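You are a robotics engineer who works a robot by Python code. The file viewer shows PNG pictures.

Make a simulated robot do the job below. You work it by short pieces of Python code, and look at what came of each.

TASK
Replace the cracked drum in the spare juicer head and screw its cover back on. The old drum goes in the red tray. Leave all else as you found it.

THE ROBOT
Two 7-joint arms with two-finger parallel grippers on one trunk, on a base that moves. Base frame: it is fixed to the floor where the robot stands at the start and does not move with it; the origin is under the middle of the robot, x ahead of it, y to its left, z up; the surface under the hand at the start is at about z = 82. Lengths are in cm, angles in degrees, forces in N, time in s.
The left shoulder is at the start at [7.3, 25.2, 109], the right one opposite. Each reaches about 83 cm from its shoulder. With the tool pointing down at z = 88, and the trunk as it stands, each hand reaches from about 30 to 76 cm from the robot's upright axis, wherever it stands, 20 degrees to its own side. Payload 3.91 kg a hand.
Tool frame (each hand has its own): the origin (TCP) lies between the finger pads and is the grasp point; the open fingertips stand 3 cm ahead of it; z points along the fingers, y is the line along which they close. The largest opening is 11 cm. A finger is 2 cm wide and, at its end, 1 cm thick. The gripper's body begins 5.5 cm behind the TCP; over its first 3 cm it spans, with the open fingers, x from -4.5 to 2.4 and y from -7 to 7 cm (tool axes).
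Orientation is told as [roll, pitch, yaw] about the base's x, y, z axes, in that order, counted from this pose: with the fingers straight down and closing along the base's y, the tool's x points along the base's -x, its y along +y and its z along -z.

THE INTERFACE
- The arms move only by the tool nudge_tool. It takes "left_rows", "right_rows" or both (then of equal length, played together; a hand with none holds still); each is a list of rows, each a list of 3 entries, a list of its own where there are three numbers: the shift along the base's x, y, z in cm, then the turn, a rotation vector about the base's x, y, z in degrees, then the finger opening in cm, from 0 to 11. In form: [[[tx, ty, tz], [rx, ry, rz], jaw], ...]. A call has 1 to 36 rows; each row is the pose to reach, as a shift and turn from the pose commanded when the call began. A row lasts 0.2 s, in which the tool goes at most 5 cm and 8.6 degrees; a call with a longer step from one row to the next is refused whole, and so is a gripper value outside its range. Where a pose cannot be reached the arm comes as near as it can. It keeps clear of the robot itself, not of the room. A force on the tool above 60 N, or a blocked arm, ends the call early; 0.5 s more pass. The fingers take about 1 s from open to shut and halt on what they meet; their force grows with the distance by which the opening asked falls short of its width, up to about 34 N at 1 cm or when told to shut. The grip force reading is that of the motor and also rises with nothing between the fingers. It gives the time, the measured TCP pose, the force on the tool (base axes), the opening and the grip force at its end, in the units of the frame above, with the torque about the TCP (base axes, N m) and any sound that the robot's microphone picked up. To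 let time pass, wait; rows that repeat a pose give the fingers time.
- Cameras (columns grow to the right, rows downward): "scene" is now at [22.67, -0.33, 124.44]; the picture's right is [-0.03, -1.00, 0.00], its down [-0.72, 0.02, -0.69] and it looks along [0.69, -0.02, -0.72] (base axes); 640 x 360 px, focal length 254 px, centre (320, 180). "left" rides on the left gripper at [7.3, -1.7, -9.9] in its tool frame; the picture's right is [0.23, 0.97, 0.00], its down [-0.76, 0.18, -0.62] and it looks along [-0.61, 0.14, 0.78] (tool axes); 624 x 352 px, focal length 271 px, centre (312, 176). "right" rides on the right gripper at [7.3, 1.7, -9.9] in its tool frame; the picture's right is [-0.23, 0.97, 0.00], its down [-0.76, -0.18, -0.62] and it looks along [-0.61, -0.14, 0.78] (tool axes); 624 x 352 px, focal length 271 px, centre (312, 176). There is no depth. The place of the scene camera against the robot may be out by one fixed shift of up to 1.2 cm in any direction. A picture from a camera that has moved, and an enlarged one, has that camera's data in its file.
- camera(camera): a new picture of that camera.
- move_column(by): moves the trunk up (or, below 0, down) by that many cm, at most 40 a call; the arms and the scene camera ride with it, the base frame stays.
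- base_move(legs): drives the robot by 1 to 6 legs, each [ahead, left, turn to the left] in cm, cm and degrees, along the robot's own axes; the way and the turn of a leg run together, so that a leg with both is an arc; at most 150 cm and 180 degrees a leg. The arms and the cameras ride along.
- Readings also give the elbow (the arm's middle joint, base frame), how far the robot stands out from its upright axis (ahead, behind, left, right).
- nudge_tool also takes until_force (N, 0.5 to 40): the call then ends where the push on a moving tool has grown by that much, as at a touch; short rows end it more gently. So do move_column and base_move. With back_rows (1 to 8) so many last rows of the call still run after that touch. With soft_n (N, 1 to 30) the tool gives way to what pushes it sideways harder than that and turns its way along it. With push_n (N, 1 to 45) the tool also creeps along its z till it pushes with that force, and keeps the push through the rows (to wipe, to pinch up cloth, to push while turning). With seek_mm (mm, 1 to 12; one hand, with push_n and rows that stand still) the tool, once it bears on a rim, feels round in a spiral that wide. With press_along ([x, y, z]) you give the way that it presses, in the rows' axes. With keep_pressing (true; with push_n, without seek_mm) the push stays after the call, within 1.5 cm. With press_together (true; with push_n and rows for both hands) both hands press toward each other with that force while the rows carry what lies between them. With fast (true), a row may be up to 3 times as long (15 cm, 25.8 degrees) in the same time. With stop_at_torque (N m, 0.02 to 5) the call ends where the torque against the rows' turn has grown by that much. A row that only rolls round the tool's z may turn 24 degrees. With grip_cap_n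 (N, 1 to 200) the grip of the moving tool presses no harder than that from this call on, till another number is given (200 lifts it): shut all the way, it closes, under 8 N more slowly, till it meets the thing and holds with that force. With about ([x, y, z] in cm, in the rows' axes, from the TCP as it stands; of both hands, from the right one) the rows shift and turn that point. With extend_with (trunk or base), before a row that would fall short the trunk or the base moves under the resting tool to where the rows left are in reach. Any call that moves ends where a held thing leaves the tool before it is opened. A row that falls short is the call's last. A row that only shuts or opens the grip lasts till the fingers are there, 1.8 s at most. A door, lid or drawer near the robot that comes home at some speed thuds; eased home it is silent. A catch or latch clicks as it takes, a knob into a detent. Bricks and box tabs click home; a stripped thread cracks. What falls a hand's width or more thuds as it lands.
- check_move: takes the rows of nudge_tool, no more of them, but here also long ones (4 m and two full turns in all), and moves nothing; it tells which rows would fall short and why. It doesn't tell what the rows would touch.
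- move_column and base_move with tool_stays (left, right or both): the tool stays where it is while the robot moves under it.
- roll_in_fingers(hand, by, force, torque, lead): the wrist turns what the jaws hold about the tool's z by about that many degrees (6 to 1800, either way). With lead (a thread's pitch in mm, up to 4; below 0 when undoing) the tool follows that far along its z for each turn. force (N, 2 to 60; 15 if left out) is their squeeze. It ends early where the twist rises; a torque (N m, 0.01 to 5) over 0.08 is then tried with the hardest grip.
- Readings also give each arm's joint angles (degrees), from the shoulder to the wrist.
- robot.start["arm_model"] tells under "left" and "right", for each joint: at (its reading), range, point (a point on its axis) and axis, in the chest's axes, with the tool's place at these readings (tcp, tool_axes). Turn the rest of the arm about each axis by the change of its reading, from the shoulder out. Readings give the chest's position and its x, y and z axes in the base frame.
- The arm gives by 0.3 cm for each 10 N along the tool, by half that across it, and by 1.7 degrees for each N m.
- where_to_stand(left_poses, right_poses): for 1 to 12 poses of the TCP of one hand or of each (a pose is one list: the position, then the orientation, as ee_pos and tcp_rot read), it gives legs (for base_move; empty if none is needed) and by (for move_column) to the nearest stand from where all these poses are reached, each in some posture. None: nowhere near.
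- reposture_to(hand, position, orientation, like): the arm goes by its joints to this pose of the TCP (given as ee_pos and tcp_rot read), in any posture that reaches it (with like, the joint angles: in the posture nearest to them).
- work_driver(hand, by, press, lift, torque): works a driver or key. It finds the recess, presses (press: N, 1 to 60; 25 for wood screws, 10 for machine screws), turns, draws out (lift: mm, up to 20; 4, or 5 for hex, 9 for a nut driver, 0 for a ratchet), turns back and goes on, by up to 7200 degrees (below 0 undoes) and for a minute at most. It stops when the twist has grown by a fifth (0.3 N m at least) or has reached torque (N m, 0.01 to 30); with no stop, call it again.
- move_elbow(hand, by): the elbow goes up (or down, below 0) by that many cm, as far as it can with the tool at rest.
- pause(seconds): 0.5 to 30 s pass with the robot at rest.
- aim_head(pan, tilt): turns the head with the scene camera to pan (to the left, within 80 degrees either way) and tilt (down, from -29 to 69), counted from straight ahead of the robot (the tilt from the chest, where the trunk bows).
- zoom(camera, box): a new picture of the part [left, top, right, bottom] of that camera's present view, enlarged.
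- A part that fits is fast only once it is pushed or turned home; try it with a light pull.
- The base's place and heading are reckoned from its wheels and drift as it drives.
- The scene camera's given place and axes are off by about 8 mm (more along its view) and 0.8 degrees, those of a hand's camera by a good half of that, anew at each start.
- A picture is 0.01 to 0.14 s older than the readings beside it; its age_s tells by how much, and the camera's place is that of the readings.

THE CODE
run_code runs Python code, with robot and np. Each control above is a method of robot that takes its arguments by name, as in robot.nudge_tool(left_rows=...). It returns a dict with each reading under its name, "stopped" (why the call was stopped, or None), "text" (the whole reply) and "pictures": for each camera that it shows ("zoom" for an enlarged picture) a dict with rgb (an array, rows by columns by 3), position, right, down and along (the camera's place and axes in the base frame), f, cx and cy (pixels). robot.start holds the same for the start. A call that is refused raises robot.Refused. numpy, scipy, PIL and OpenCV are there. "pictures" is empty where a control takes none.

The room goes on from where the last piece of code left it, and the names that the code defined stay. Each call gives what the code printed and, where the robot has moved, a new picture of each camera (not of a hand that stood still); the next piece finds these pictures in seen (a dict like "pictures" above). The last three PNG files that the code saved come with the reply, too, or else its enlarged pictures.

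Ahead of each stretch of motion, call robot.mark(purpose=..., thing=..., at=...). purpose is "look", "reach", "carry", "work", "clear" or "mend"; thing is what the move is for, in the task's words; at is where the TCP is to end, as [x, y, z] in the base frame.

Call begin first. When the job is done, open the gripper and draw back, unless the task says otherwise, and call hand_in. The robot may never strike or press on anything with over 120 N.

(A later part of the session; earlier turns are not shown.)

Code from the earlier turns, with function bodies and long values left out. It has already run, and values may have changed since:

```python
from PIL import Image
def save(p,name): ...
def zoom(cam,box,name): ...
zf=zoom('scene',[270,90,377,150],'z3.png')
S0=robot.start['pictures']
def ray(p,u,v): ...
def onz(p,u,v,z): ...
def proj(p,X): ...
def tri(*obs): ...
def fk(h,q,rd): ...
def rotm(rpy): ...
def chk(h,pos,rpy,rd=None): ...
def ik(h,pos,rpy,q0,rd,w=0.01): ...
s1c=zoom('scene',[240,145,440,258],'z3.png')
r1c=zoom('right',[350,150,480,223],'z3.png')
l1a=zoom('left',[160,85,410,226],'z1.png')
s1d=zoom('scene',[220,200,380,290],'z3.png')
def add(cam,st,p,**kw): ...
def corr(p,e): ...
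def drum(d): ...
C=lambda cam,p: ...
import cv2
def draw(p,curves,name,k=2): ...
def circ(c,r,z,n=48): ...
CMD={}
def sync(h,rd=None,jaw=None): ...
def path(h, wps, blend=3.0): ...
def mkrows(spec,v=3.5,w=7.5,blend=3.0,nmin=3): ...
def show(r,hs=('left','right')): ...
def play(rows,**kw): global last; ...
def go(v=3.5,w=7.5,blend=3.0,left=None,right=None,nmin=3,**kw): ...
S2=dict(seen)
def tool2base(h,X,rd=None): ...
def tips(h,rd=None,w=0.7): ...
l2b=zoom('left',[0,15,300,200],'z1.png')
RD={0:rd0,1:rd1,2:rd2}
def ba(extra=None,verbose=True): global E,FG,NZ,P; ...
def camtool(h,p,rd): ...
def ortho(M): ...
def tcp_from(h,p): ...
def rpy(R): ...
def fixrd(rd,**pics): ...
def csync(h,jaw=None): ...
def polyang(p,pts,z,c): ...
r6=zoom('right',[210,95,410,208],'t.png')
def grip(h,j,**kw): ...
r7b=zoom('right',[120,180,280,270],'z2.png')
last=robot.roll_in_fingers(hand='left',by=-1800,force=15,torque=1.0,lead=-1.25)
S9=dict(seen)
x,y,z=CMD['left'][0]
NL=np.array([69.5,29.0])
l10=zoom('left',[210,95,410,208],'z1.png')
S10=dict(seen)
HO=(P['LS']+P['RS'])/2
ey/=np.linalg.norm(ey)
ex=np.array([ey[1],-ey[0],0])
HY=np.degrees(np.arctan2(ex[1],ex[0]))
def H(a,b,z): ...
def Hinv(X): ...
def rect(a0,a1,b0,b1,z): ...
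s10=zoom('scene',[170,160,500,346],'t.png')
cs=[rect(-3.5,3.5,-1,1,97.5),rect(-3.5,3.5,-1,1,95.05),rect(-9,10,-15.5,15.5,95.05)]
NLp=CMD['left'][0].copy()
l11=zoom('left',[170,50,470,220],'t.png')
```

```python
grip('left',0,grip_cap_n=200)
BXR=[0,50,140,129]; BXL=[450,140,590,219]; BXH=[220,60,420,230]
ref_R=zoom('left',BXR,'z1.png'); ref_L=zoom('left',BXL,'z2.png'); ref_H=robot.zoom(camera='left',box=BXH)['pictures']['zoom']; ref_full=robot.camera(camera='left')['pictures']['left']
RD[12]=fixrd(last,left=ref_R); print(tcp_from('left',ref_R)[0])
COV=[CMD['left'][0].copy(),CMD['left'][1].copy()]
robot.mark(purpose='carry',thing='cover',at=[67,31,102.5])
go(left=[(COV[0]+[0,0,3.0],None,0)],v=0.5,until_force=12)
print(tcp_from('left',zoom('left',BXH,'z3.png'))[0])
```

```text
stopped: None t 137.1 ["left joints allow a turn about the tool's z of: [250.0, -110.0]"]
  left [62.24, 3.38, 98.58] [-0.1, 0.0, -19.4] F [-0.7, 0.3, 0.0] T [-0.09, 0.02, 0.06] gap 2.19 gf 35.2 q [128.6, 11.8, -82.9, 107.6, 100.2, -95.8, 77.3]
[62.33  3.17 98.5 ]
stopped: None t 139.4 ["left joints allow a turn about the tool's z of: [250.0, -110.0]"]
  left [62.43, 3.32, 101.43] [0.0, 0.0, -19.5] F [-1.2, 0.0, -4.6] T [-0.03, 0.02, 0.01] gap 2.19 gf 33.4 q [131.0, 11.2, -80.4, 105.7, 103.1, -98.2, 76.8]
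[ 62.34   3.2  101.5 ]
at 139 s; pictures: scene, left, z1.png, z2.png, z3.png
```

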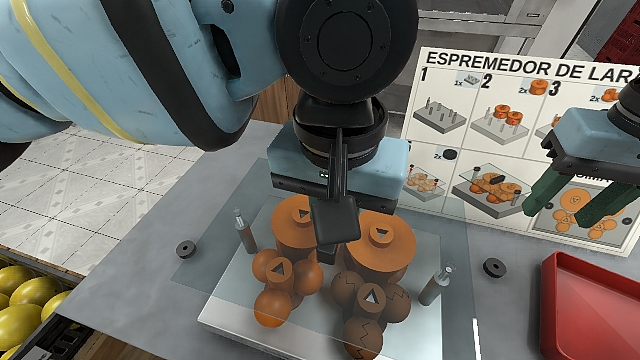

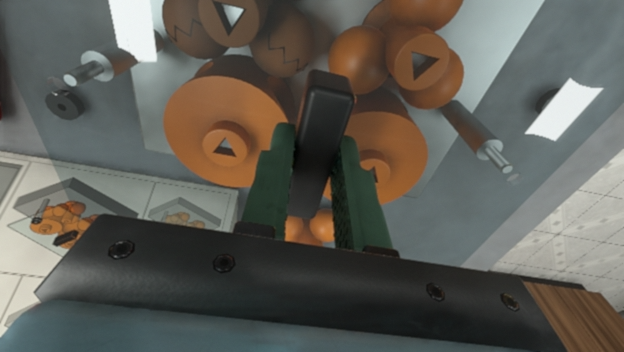

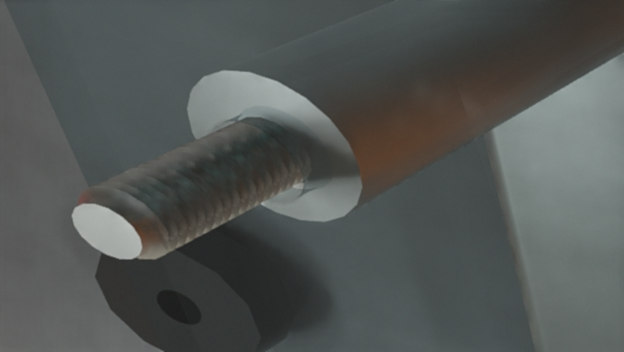

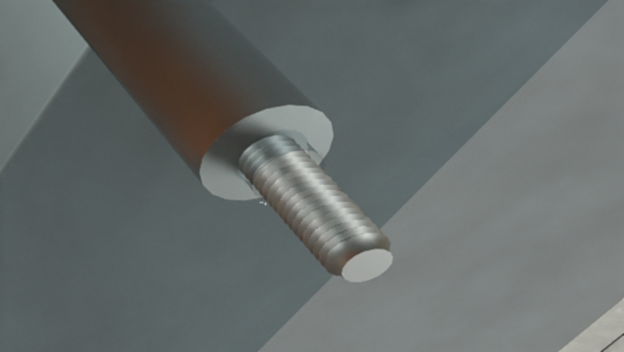

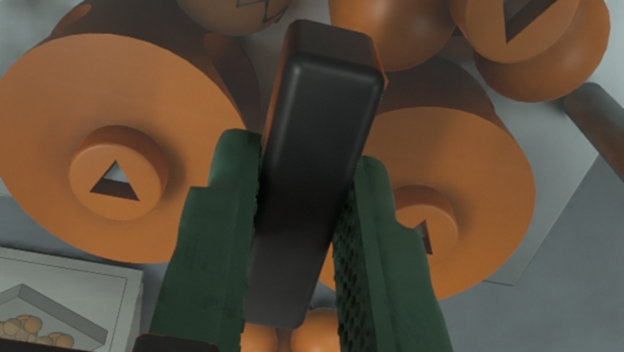

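```python
up_R=robot.zoom(camera='left',box=BXR)['pictures']['zoom']; up_L=robot.zoom(camera='left',box=BXL)['pictures']['zoom']; up_H=robot.zoom(camera='left',box=BXH)['pictures']['zoom']
save(up_R,'z1.png'); save(up_L,'z2.png')
B,e=tri((C('scene',s1c),362,107),(C('right',r1c),235,152),(C('scene',zf),332,184)); SPc=drum('SP')[0]
print(B,e,np.linalg.norm((B-SPc)[:2]),34.7/s1c['f']*np.linalg.norm(B-s1c['position']))
print('sheet TL',tri((C('scene',S0['scene']),371,13),(C('scene',S10['scene']),421,47)))
print('sheet TL on plane',[ (lambda o,d:o+d*t)(*ray(C('scene',S10['scene']),421,47)) for t in (44,46,48,50)])
q=np.array(last['right_joint angles'])
for p,yw in (([56.3,-.85,95.5],-19),([56.3,-.85,106],-19),([54,-38,92],-19),([86.1,-.25,101],-64),([86.1,-.25,90.3],-64)):
    q,e1,e2=ik('right',np.array(p),[0,0,yw],q,last); print(p,q,round(e1,2),round(e2,2),'elbow',fk('right',q,last)[2][3],'wrist',fk('right',q,last)[2][5])
```

```text
[84.07 -3.   84.83] [0.02, 0.02, 0.0] 3.430527732074517 2.3944497777554763
sheet TL (array([ 92.93, -14.14, 108.37]), [0.07, 0.07])
sheet TL on plane [array([ 84.76, -10.76, 111.12]), array([ 86.53, -11.49, 110.51]), array([ 88.29, -12.21, 109.91]), array([ 90.05, -12.93, 109.3 ])]
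[56.3, -0.85, 95.5] [123.72  23.92 -81.61 128.92 -81.66  95.66 -55.44] 0.02 0.02 elbow [ 61.65 -31.07 111.04] wrist [ 56.32  -0.86 114.51]
[56.3, -0.85, 106] [133.97  22.43 -71.69 121.94 -66.6  102.54 -56.92] 0.0 0.01 elbow [ 60.86 -30.36 117.17] wrist [ 56.3   -0.85 125.  ]
[54, -38, 92] [ 122.18   99.6   -86.82  135.59  -86.79   93.55 -124.95] 0.03 0.05 elbow [ 27.48 -53.57 108.97] wrist [ 54.03 -37.97 111.02]
[86.1, -0.25, 101] [130.77   4.92 -87.56  50.66 -84.19  98.89 -69.66] 0.05 0.08 elbow [ 62.97 -20.16 114.91] wrist [ 86.04  -0.3  120.  ]
[86.1, -0.25, 90.3] [121.62   6.81 -91.24  55.37 -88.51  89.67 -67.51] 0.0 0.01 elbow [ 63.5  -21.26 109.41] wrist [ 86.11  -0.25 109.31]
at 139 s; pictures: z1.png, z2.png
```

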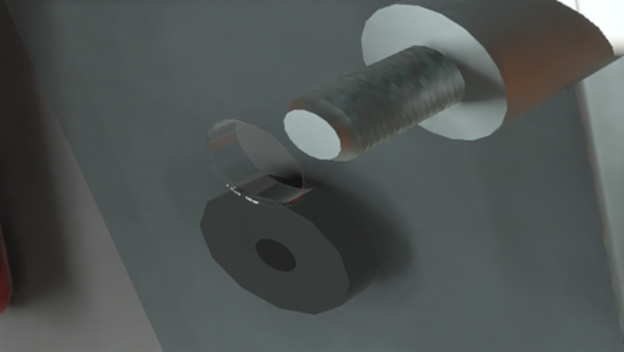

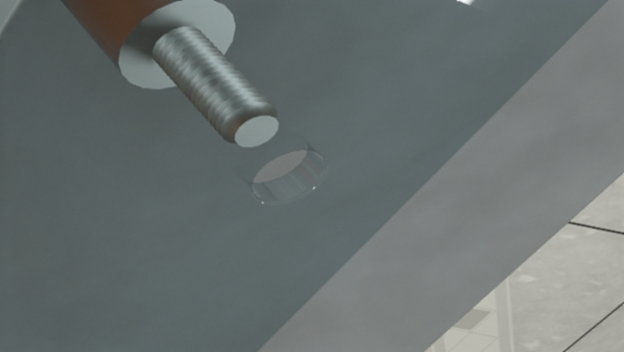

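```python
LRc=drum('LR')[0]; print(LRc)
COVUP=CMD['left'][0].copy()
robot.mark(purpose='reach',thing='cracked drum (the left hand holds the cover aside)',at=[LRc[0],LRc[1],95.5])
go(left=[([66,31,102.0],None,0)],right=[([LRc[0],LRc[1],102.0],[0,0,HY],4.6),([LRc[0],LRc[1],98.2],None,4.6)],blend=2,v=2.5)
r13=zoom('right',[200,50,420,174],'t.png'); RD[13]=fixrd(last,right=r13); print(tcp_from('right',r13)[0])
draw(C('right',r13),tips('right',RD[13],w=.93)+[circ(LRc,1.65,LRc[2]),np.array([P['LR'+k] for k in 'abca'])],'z1.png')
```

```text
[56.29 -0.85 93.92]
stopped: None t 142.7 ["left joints allow a turn about the tool's z of: [220.0, -130.0]", "right joints allow a turn about the tool's z of: [240.0, -120.0]"]
  left [65.96, 31.01, 102.18] [-0.1, 0.0, -19.5] F [0.4, -0.4, -4.9] T [-0.01, -0.01, -0.02] gap 2.19 gf 34.1 q [127.6, 56.7, -75.6, 118.9, 103.6, -105.7, 45.0]
  right [56.06, -0.92, 98.26] [0.1, 0.1, -19.4] F [-0.2, 1.1, -0.2] T [0.0, -0.01, -0.01] gap 4.79 gf 0.0 q [128.6, 24.2, -80.6, 128.2, -76.3, 95.1, -55.4]
[56.14 -0.96 98.26]
at 143 s; pictures: scene, right, left, t.png, z1.png
```

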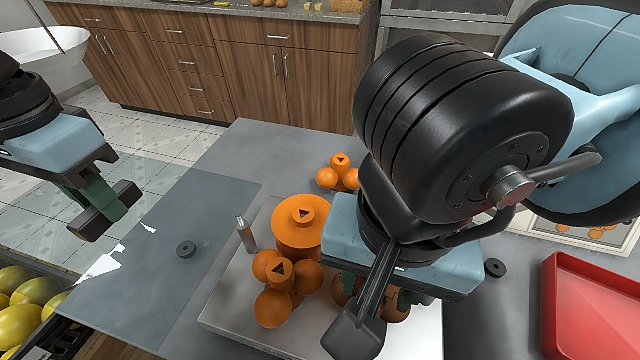

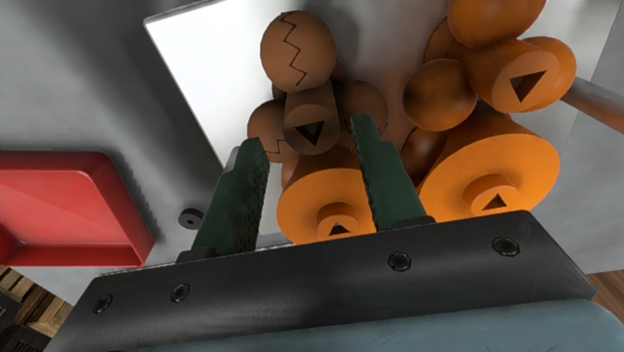

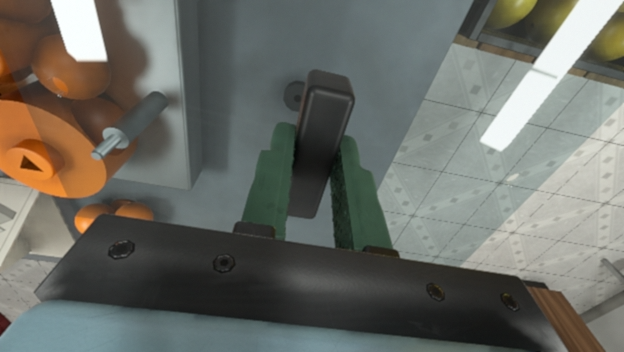

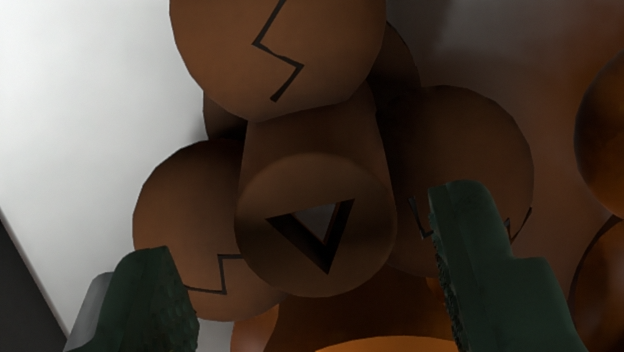

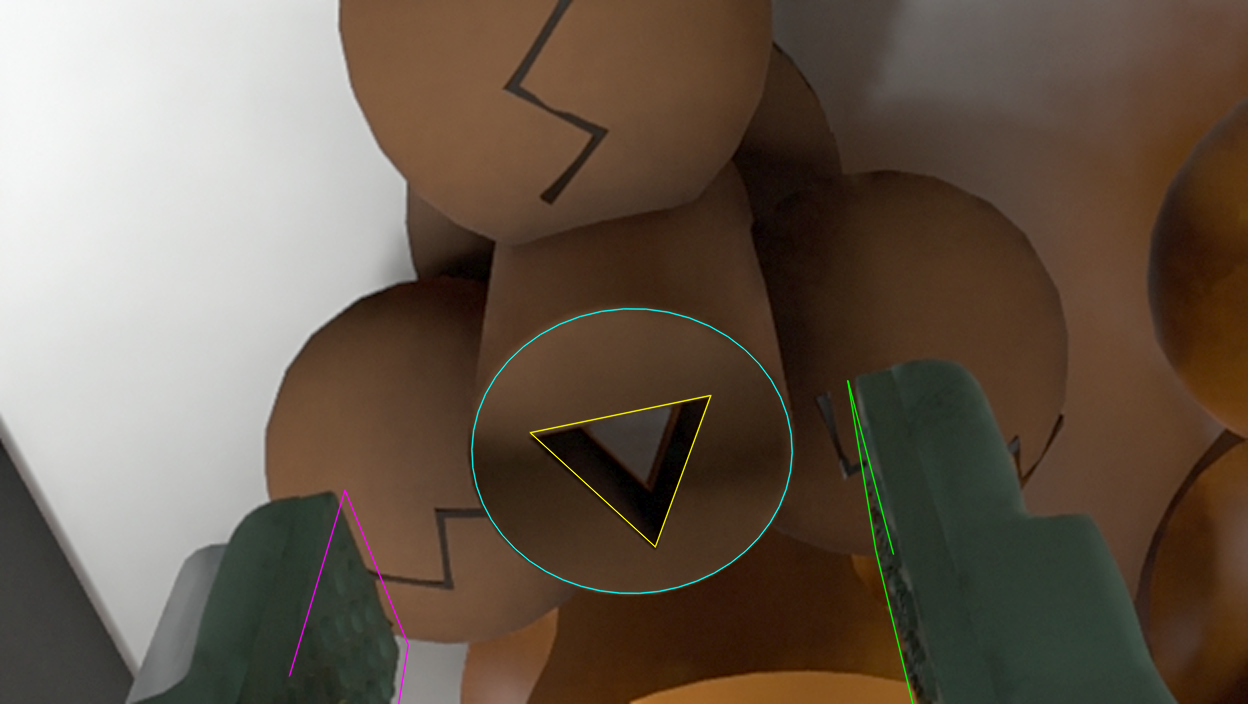

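```python
CMD['right'][0]=np.array([56.14,-0.94,98.26]); CMD['right'][1]=rotm([.08,.08,-19.35]); CMD['right'][2]=4.6
go(right=[([LRc[0],LRc[1],95.5],[0,0,HY],4.4)],v=0.8,until_force=5)
if not last['stopped']:
    grip('right',0,grip_cap_n=200)
    r14=zoom('right',[210,95,410,208],'z1.png'); r14f=robot.camera(camera='right')['pictures']['right']; r14b=robot.zoom(camera='right',box=[400,40,624,166])['pictures']['zoom']; RD[14]=fixrd(last,right=r14); print(tcp_from('right',r14)[0])
    DR=[CMD['right'][0].copy(),CMD['right'][1].copy()]
    robot.mark(purpose='carry',thing='cracked drum',at=[53.5,-38,91.5])
    go(right=[([LRc[0],LRc[1],102.2],None,0)],v=0.6,until_force=10)
    r15=zoom('right',[210,95,410,208],'z2.png'); r15b=robot.zoom(camera='right',box=[380,0,604,126])['pictures']['zoom']; RD[15]=fixrd(last,right=r15); print(tcp_from('right',r15)[0])
```

```text
stopped: None t 144.4 ["right joints allow a turn about the tool's z of: [230.0, -110.0]"]
  right [56.38, -0.93, 95.39] [0.1, 0.1, -19.4] F [-0.2, -1.0, 0.8] T [0.02, 0.01, 0.01] gap 4.47 gf 0.1 q [125.6, 24.2, -83.4, 129.0, -80.9, 93.6, -55.3]
stopped: None t 145.2 ["right joints allow a turn about the tool's z of: [230.0, -110.0]"]
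  right [56.39, -0.92, 95.38] [0.0, 0.2, -19.1] F [0.1, -0.2, -0.2] T [0.01, 0.02, -0.02] gap 3.32 gf 34.0 q [125.5, 24.2, -83.3, 129.0, -80.9, 93.7, -55.7]
[56.34 -0.78 95.48]
stopped: None t 148.7 ["right joints allow a turn about the tool's z of: [240.0, -120.0]"]
  right [56.19, -0.92, 102.28] [0.0, 0.2, -19.1] F [0.8, -0.2, -1.5] T [0.01, -0.01, 0.02] gap 3.32 gf 33.8 q [132.1, 23.7, -76.7, 125.3, -70.7, 98.0, -56.8]
[ 56.27  -0.78 102.14]
at 149 s; pictures: scene, right, z1.png, z2.png
```

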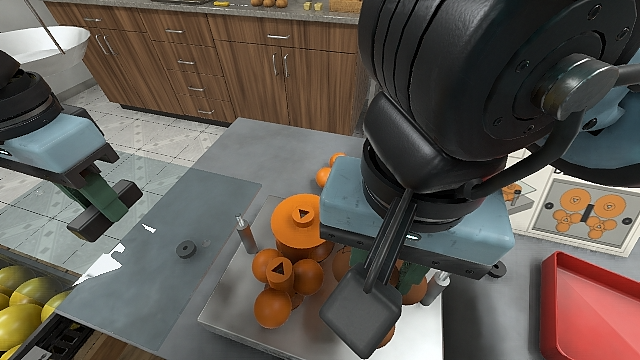

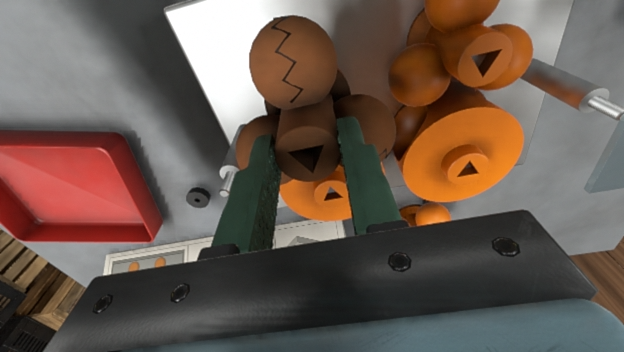

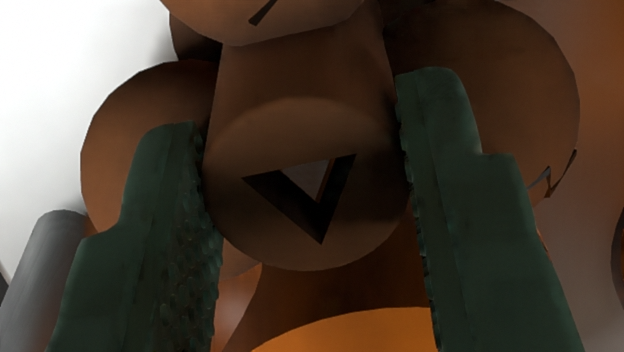

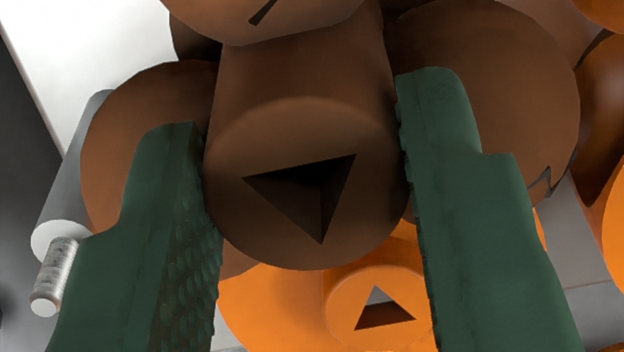

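```python
Z=85.6
T=[onz(C('right',S2['right']),*q,Z) for q in [(172,118),(10,170),(112,255)]]; print(T,(T[0]+T[2])/2, onz(C('right',S9['right']),241,134,Z),onz(C('right',S9['right']),47,132,Z))
TC=np.array([53.6,-38.0])
go(right=[([LRc[0],LRc[1],106.3],None,0),([55,-19,106.3],[0,0,-30],0),([*TC,101],[0,0,-40],0),([*TC,91.6],[0,0,-40],0)],blend=2.0,v=3.5)
if not last['stopped']:
    go(right=[([*TC,89.8],None,0)],v=0.25,until_force=3)
print(tcp_from('right',robot.zoom(camera='right',box=[210,95,410,208])['pictures']['zoom'])[0])
```

```text
[array([ 51.36, -22.57,  85.6 ]), array([ 40.54, -41.09,  85.6 ]), array([ 54.56, -50.42,  85.6 ])] [ 52.96 -36.49  85.6 ] [ 65.24 -33.97  85.6 ] [ 54.16 -50.6   85.6 ]
stopped: None t 152.5 ["right joints allow a turn about the tool's z of: [270.0, -60.0]"]
  right [53.78, -38.19, 91.63] [0.0, 0.2, -39.8] F [0.1, 0.3, -2.1] T [0.03, 0.01, -0.05] gap 3.32 gf 33.9 q [116.7, 100.8, -82.2, 136.1, -86.6, 92.1, -104.8]
stopped: stopped in row 6 (right hand): the force on the tool changed by as much as was asked; the commanded pose now lies on the row's line, as far along as the tool got t 154.2 ["right joints allow a turn about the tool's z of: [270.0, -60.0]", "stopped in row 6 (right hand): the force on the tool changed by as much as was asked; the commanded pose now lies on the row's line, as far along as the tool got"]
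  right [53.7, -37.97, 90.78] [0.0, 0.2, -39.8] F [-0.5, 1.1, -1.2] T [-0.01, 0.0, -0.02] gap 3.32 gf 33.4 q [115.5, 100.6, -82.9, 136.3, -87.8, 90.7, -104.5]
[ 53.72 -37.94  90.78]
at 154 s; pictures: scene, right, 161_zoom.png
```

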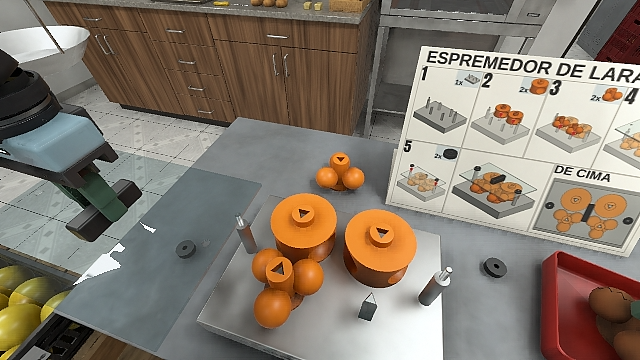

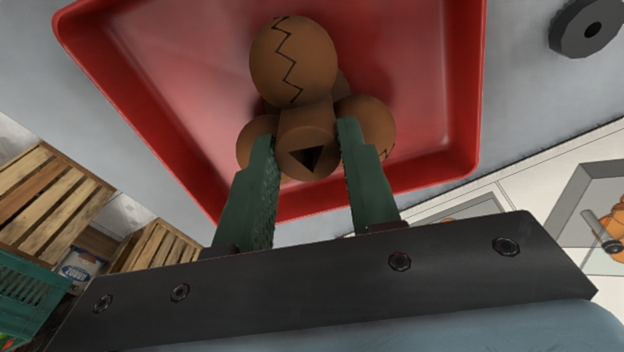

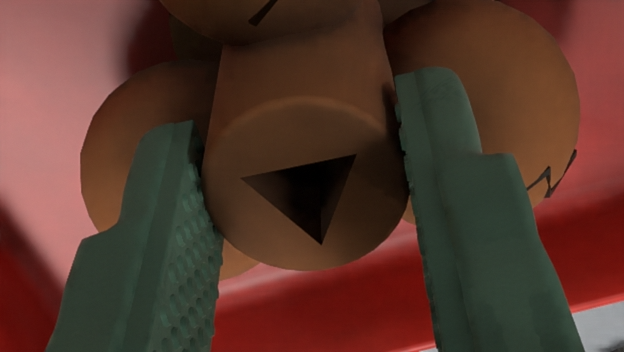

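```python
s16=zoom('scene',[315,270,422,330],'t.png')
draw(C('scene',s16),[np.array([[*P['LR'+k][:2],92.9] for k in 'abca']),np.array([[*P['LR'+k][:2],87.3] for k in 'abca'])],'z1.png')
s16b=zoom('scene',[220,145,480,335],'z2.png')
s16c=zoom('scene',[287,140,394,200],'z3.png')
```

```text
at 154 s; pictures: z1.png, z2.png, z3.png
```

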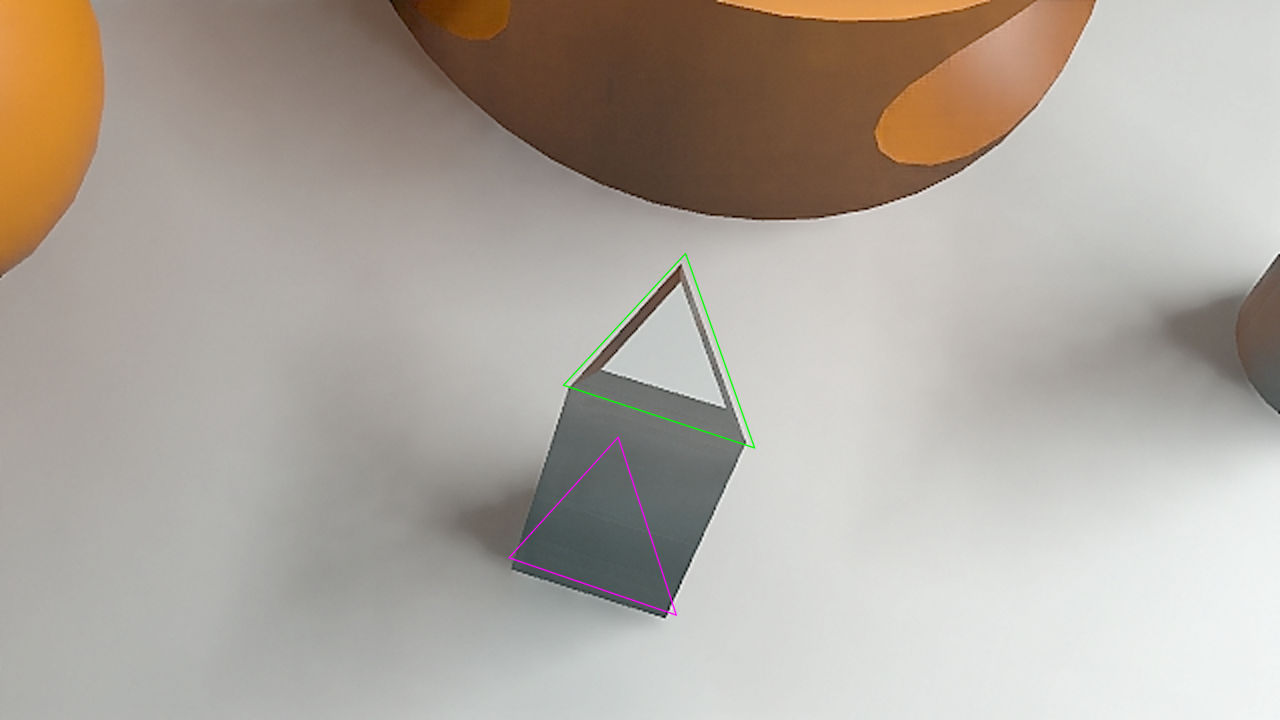

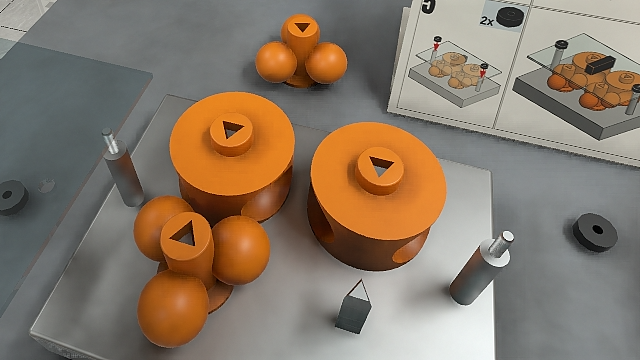

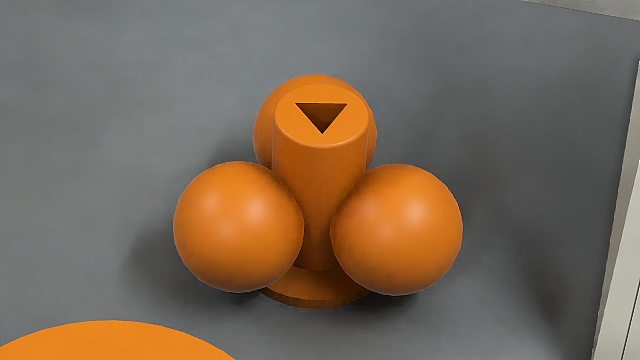

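```python
def addauto(cam,st,p,pts,names):
    for uv in pts:
        d=[np.linalg.norm(proj(C(cam,p),P[n])-uv) for n in names]; n=names[int(np.argmin(d))]; print(n,round(min(d),1),end='; ')
        add(cam,st,p,**{n:uv})
addauto('right',7,r7b,[(163,301),(218,302),(206,329)],['SPa','SPb','SPc'])
addauto('scene',16,s16c,[(295,102.5),(348,103.5),(322,134)],['SPa','SPb','SPc'])
addauto('right',13,r13,[(265,219),(355,198),(328,275)],['LRa','LRb','LRc'])
add('right',6,r6,RS=(307.5,176))
ba(verbose=False); SPc,_,spa,_=drum('SP'); print(SPc,spa,drum('LR'),E['right'],P['RS'],P['LS'])
SPY=spa-120
csync('right',0); x,y,z=CMD['right'][0]
robot.mark(purpose='clear',thing='cracked drum',at=[x,y,z])
grip('right',5.0)
robot.mark(purpose='reach',thing='spare drum',at=[SPc[0],SPc[1],SPc[2]+1.55])
go(right=[([x,y,101],None,5.0),([SPc[0],SPc[1],101],[0,0,SPY],5.0),([SPc[0],SPc[1],93.3],None,5.0)],blend=4,v=4.0)
r17=zoom('right',[200,50,420,174],'t.png'); RD[17]=fixrd(last,right=r17); print(tcp_from('right',r17)[0],RD[17]['right_tcp_rot'],last['chest position'])
draw(C('right',r17),tips('right',RD[17],w=.93)+[circ(SPc,1.65,SPc[2]),np.array([P['SP'+k] for k in 'abca'])],'z1.png')
```

```text
SPb 3.7; SPc 4.8; SPa 3.5; SPa 0.9; SPb 1.3; SPc 1.1; LRc 2.9; LRa 0.6; LRb 1.9; [86.04 -0.25 88.85] 55.8493443683455 (array([56.29, -0.84, 93.95]), array([ 100.61,  -19.32, -139.2 ]), np.float64(-19.304742248116316), array([1.08, 1.08, 1.08])) [ 0.09 -0.29  0.02 -0.03  0.37  0.55] [58.01 -9.54 96.55] [66.81 15.91 96.54]
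stopped: None t 154.8 ["right joints allow a turn about the tool's z of: [270.0, -60.0]"]
  right [53.71, -37.95, 90.78] [0.0, 0.1, -40.1] F [-0.3, -0.4, 0.0] T [-0.03, 0.04, -0.01] gap 5.0 gf 0.0 q [115.5, 100.5, -82.9, 136.2, -87.8, 90.7, -104.1]
stopped: None t 159.0 ["right joints allow a turn about the tool's z of: [240.0, -100.0]"]
  right [85.87, -0.26, 93.31] [0.1, -0.1, -64.5] F [0.7, 0.5, -0.7] T [0.03, 0.02, 0.0] gap 5.0 gf 0.1 q [122.6, 7.0, -86.1, 56.2, -90.8, 94.5, -66.5]
[85.84 -0.18 93.42] [ -0.05  -0.19 -64.27] [28.46, 5.0, 109.78]
at 159 s; pictures: scene, right, t.png, z1.png
```

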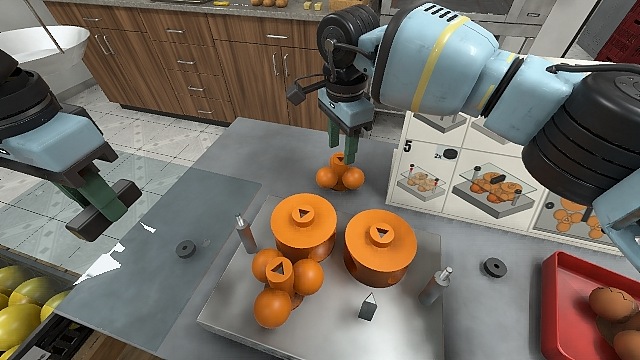

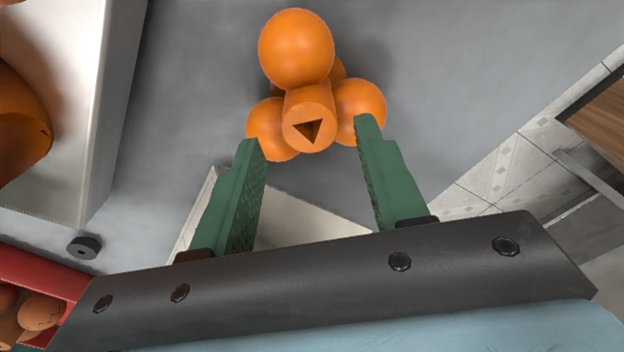

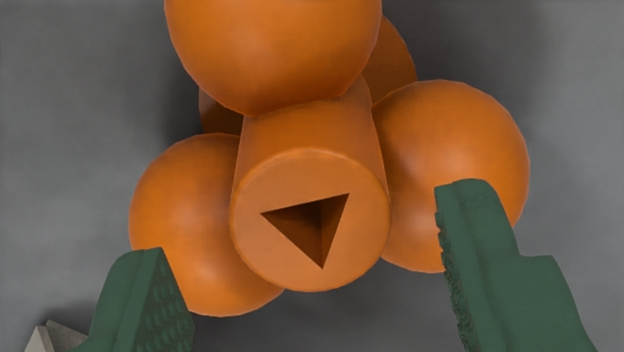

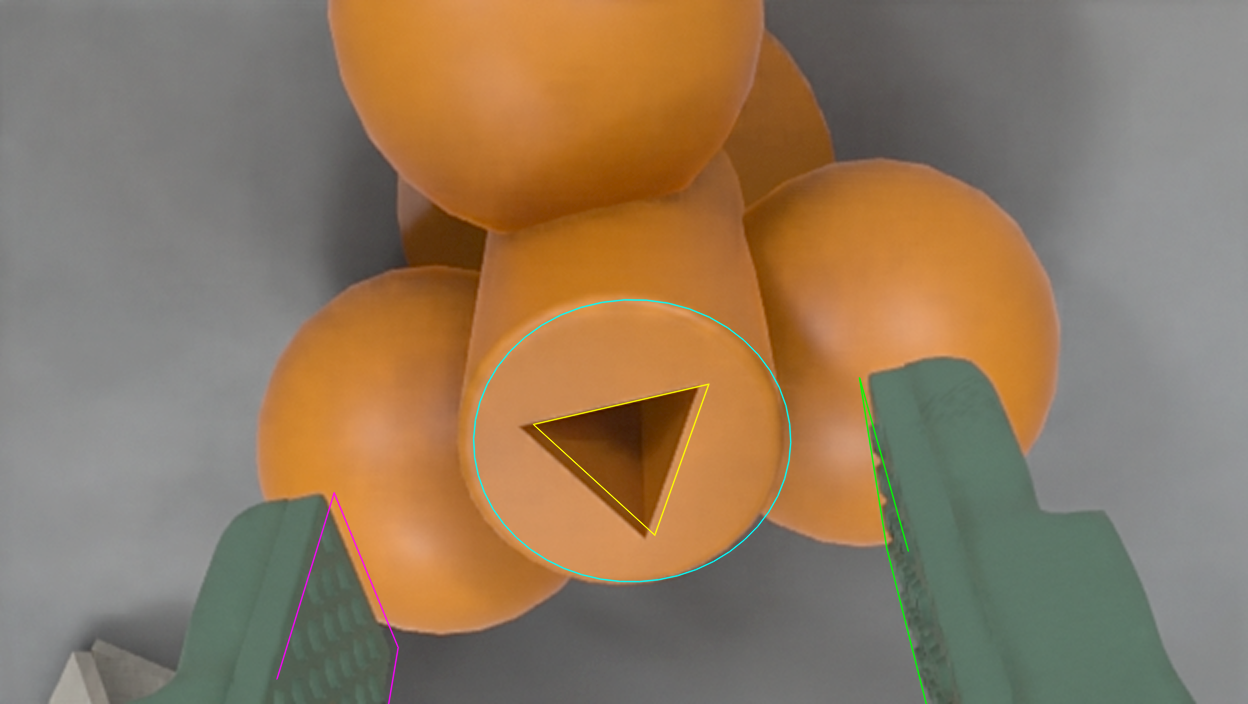

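```python
addauto('right',17,r17,[(259,213),(350,193),(323,270)],['SPa','SPb','SPc'])
addauto('right',14,r14,[(240,177),(357,153),(322,246)],['LRa','LRb','LRc'])
ba(verbose=False); SPc,_,spa,_=drum('SP'); LRc,_,lra,_=drum('LR'); print(SPc,spa,LRc,lra,NZ['right',17],NZ['right',14])
t14=RD[14]['right_ee_pos']+NZ['right',14][:3]; off=rotm(RD[14]['right_tcp_rot']).T@(LRc-t14); print('old in tool',off)
t17=RD[17]['right_ee_pos']+NZ['right',17][:3]; R17=rotm(RD[17]['right_tcp_rot'])
d=SPc-R17@off-t17; print(d)
go(right=[(CMD['right'][0]+d,None,4.4)],v=0.8,until_force=5)
if not last['stopped']:
    grip('right',0,grip_cap_n=200)
r18=zoom('right',[210,95,410,208],'t.png'); RD[18]=fixrd(last,right=r18); print(tcp_from('right',r18)[0])
def edges(p):
    g=cv2.GaussianBlur(np.log(p['rgb'].astype(np.float32)+12),(0,0),1.2)
    m=np.sqrt((cv2.Sobel(g,cv2.CV_32F,1,0)**2+cv2.Sobel(g,cv2.CV_32F,0,1)**2).sum(2))
    return np.clip(m/np.percentile(m,98),0,1)
def cmp(a,b,name):
    A,B=edges(a),edges(b); im=(np.dstack([A,B,B])*255).astype(np.uint8)
    Image.fromarray(cv2.resize(im,None,fx=2,fy=2,interpolation=cv2.INTER_CUBIC)).save(name)
cmp(r14,r18,'z1.png')
```

```text
SPc 7.5; SPa 4.3; SPb 5.0; LRc 4.0; LRa 5.3; LRb 5.5; [85.95 -0.25 88.93] 55.902086642239446 [56.29 -0.82 93.96] -19.25781678908968 [ 0.02 -0.   -0.03  0.   -0.    0.  ] [-0.02 -0.06 -0.02 -0.01  0.01 -0.01]
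old in tool [ 0.03 -0.    1.49]
[ 0.11 -0.09 -2.97]
stopped: None t 160.7 ["right joints allow a turn about the tool's z of: [240.0, -100.0]"]
  right [86.11, -0.52, 90.33] [0.1, -0.1, -64.5] F [0.4, 0.5, 0.0] T [-0.03, -0.02, -0.03] gap 4.4 gf 0.1 q [120.0, 7.3, -87.2, 56.2, -92.2, 92.0, -66.8]
stopped: None t 161.5 ["right joints allow a turn about the tool's z of: [240.0, -100.0]"]
  right [86.06, -0.5, 90.33] [0.1, -0.1, -64.5] F [1.2, 1.5, 0.8] T [0.01, 0.0, -0.01] gap 3.32 gf 33.8 q [120.0, 7.3, -87.2, 56.5, -92.2, 91.9, -66.6]
[85.93 -0.3  90.34]
at 162 s; pictures: scene, right, t.png, z1.png
```

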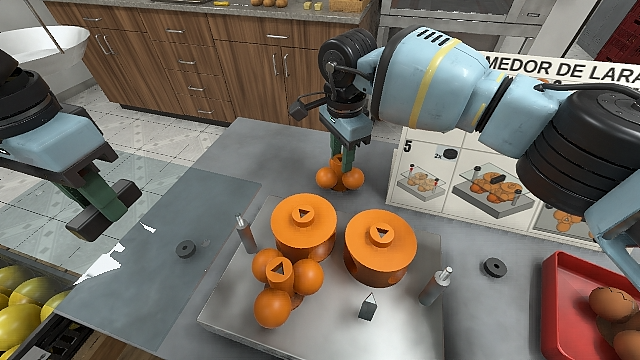

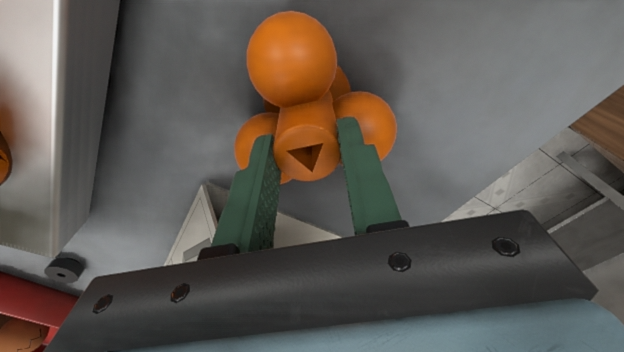

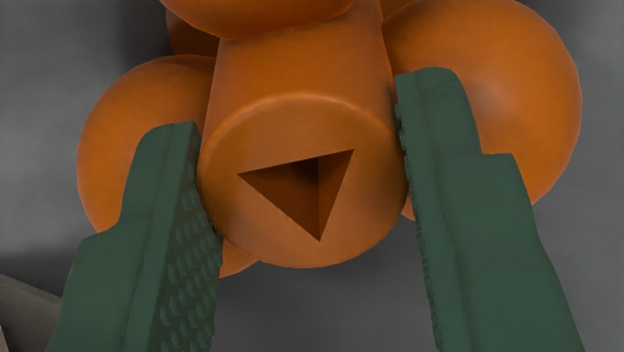

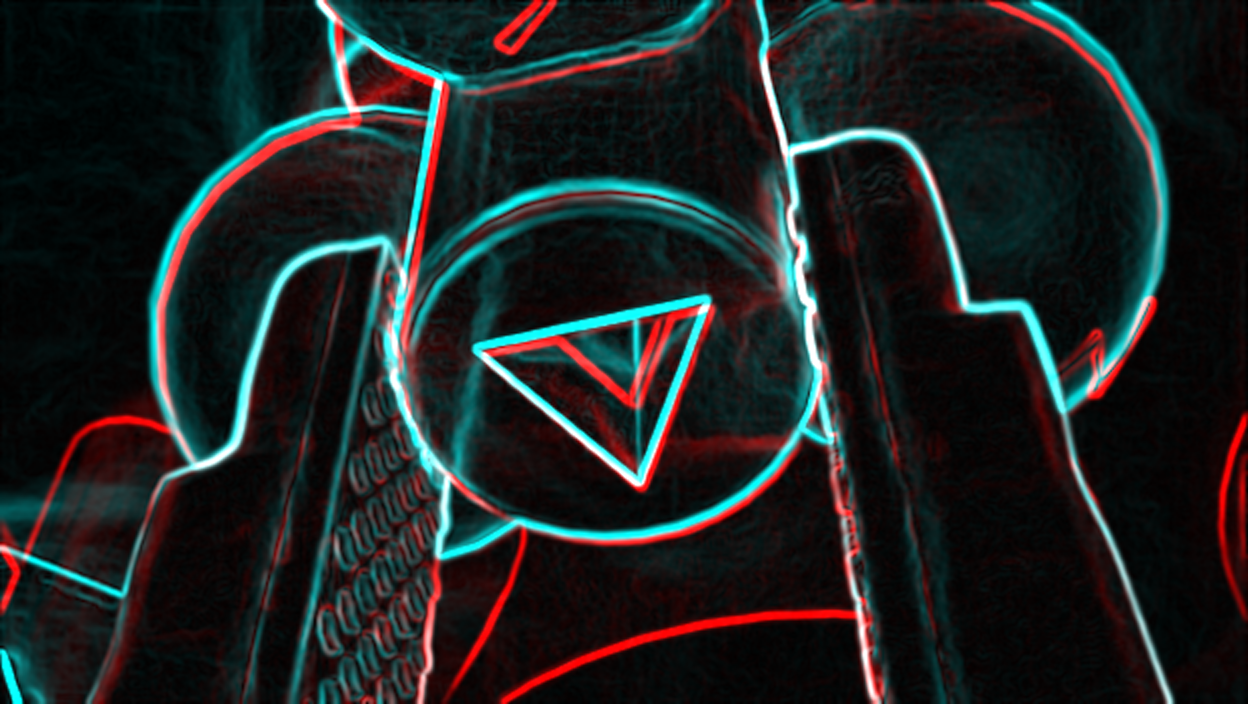

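```python
CMD['right'][0]=np.array([85.95,-0.30,90.38]); CMD['right'][1]=rotm([0.05,-0.12,-64.4]); x,y,z=CMD['right'][0]
robot.mark(purpose='carry',thing='spare drum',at=[LRc[0],LRc[1],95.4])
tg=np.array([56.28,-0.82,102.1])+0.12*ex
go(right=[([x,y,103.8],None,0),([tg[0],tg[1],103.8],[0,0.15,-19.1],0),(tg,None,0)],blend=4,v=3.5)
r19=zoom('right',[210,95,410,208],'t.png'); r19b=robot.zoom(camera='right',box=[380,0,604,126])['pictures']['zoom']; RD[19]=fixrd(last,right=r19); print(RD[19]['right_ee_pos'],RD[19]['right_tcp_rot'],RD[15]['right_ee_pos'],RD[15]['right_tcp_rot'])
cmp(r15,r19,'z1.png'); cmp(r15b,r19b,'z2.png')
```

```text
stopped: None t 165.0 ["right joints allow a turn about the tool's z of: [240.0, -120.0]"]
  right [56.66, -0.78, 102.21] [-0.2, 0.3, -19.5] F [-1.0, -0.9, -0.4] T [0.0, 0.0, 0.0] gap 3.32 gf 34.1 q [132.6, 23.7, -77.0, 124.7, -70.5, 97.9, -57.1]
[ 56.56  -0.8  102.14] [  0.     0.24 -19.38] [ 56.27  -0.78 102.14] [  0.07   0.25 -19.06]
at 165 s; pictures: scene, right, t.png, z1.png, z2.png
```

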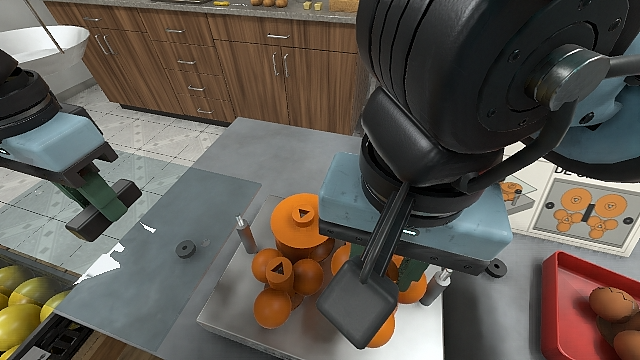

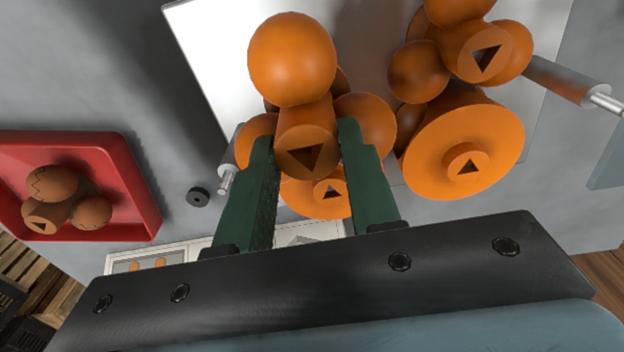

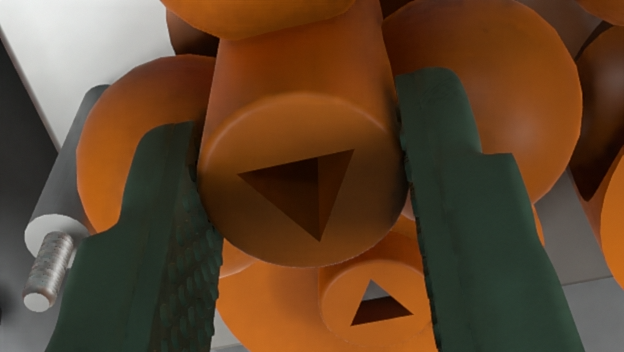

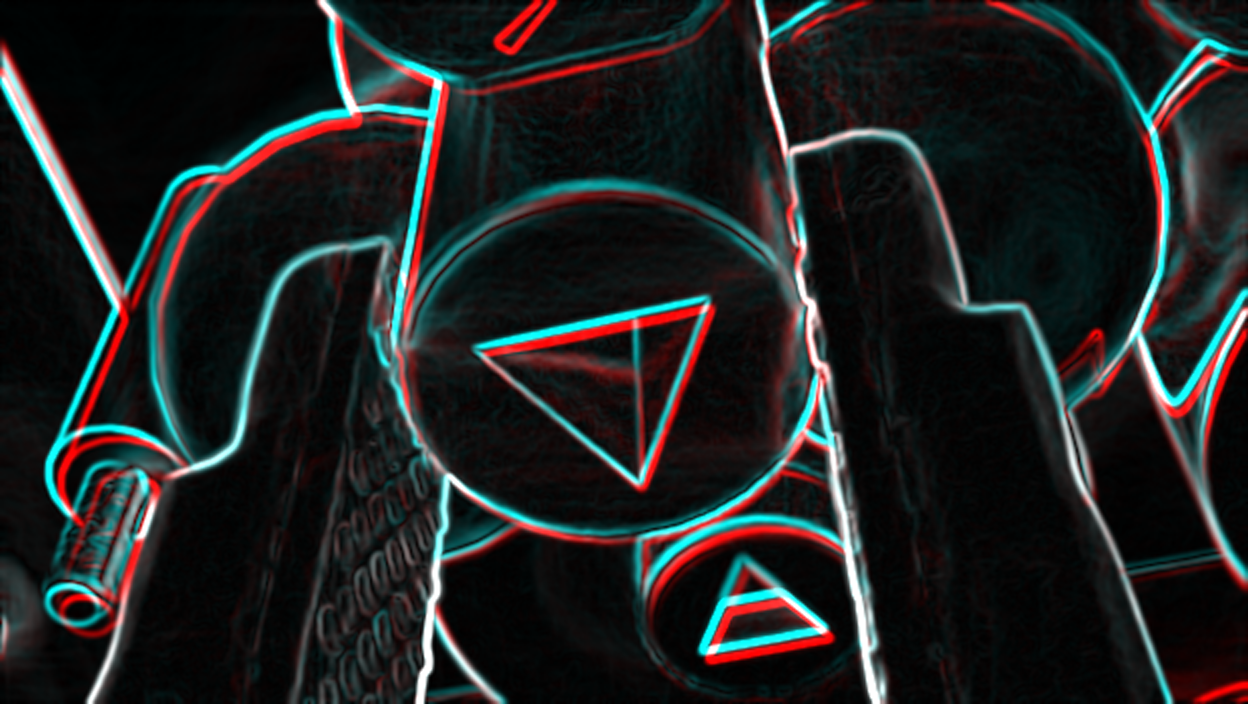

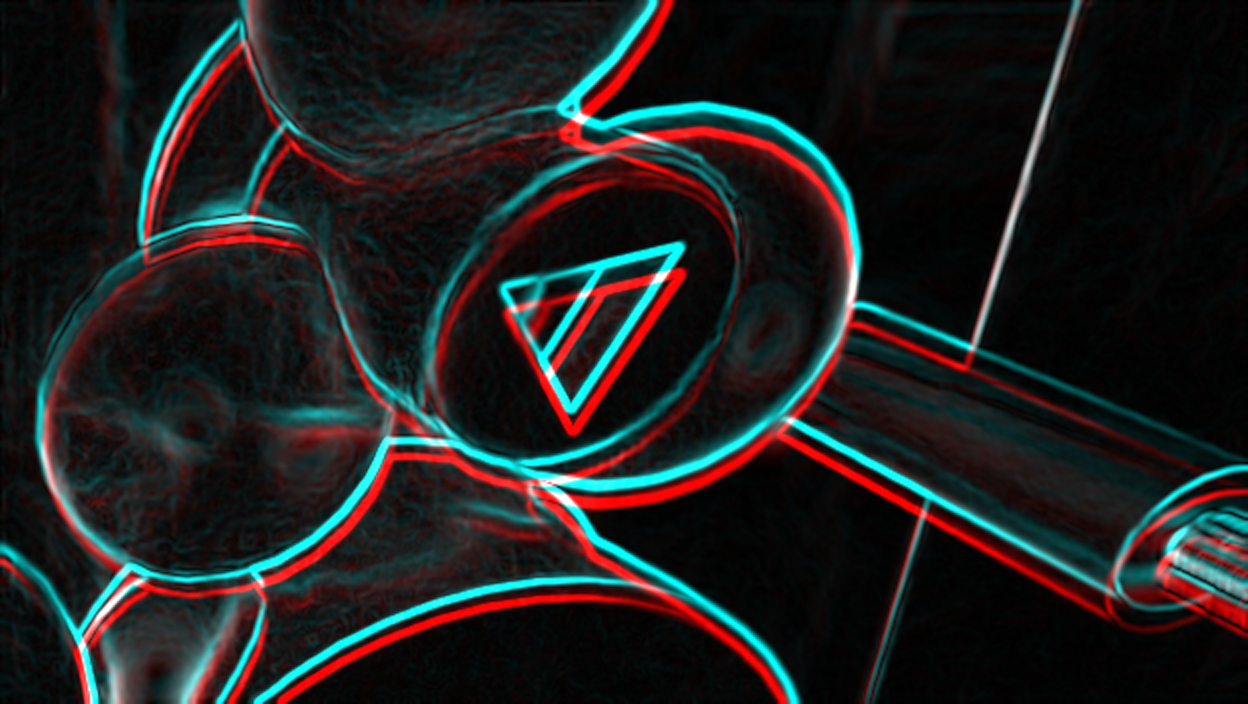

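```python
p0=CMD['right'][0]+[-0.11,-0.04,0]
robot.mark(purpose='work',thing='spare drum',at=[p0[0],p0[1],95.3])
go(right=[([p0[0],p0[1],101.5],[0,0.1,-18.85],0),([p0[0],p0[1],94.8],None,0)],blend=0.2,v=0.45,until_force=7)
r20=zoom('right',[210,95,410,208],'z1.png'); r20b=robot.zoom(camera='right',box=[400,40,624,166])['pictures']['zoom']; RD[20]=fixrd(last,right=r20); print(RD[20]['right_ee_pos'],RD[20]['right_tcp_rot'])
cmp(r14,r20,'z2.png')
```

```text
stopped: stopped in row 19 (right hand): the force on the tool changed by as much as was asked; the commanded pose now lies on the row's line, as far along as the tool got t 169.2 ["right joints allow a turn about the tool's z of: [230.0, -110.0]", "stopped in row 19 (right hand): the force on the tool changed by as much as was asked; the commanded pose now lies on the row's line, as far along as the tool got"]
  right [56.43, -0.92, 95.4] [0.2, 0.1, -19.0] F [3.5, 2.6, -2.2] T [0.1, -0.08, -0.05] gap 3.32 gf 34.3 q [126.5, 24.6, -84.0, 129.1, -80.6, 92.9, -56.0]
[56.45 -0.79 95.25] [  0.21   0.1  -18.96]
at 169 s; pictures: scene, right, z1.png, z2.png
```

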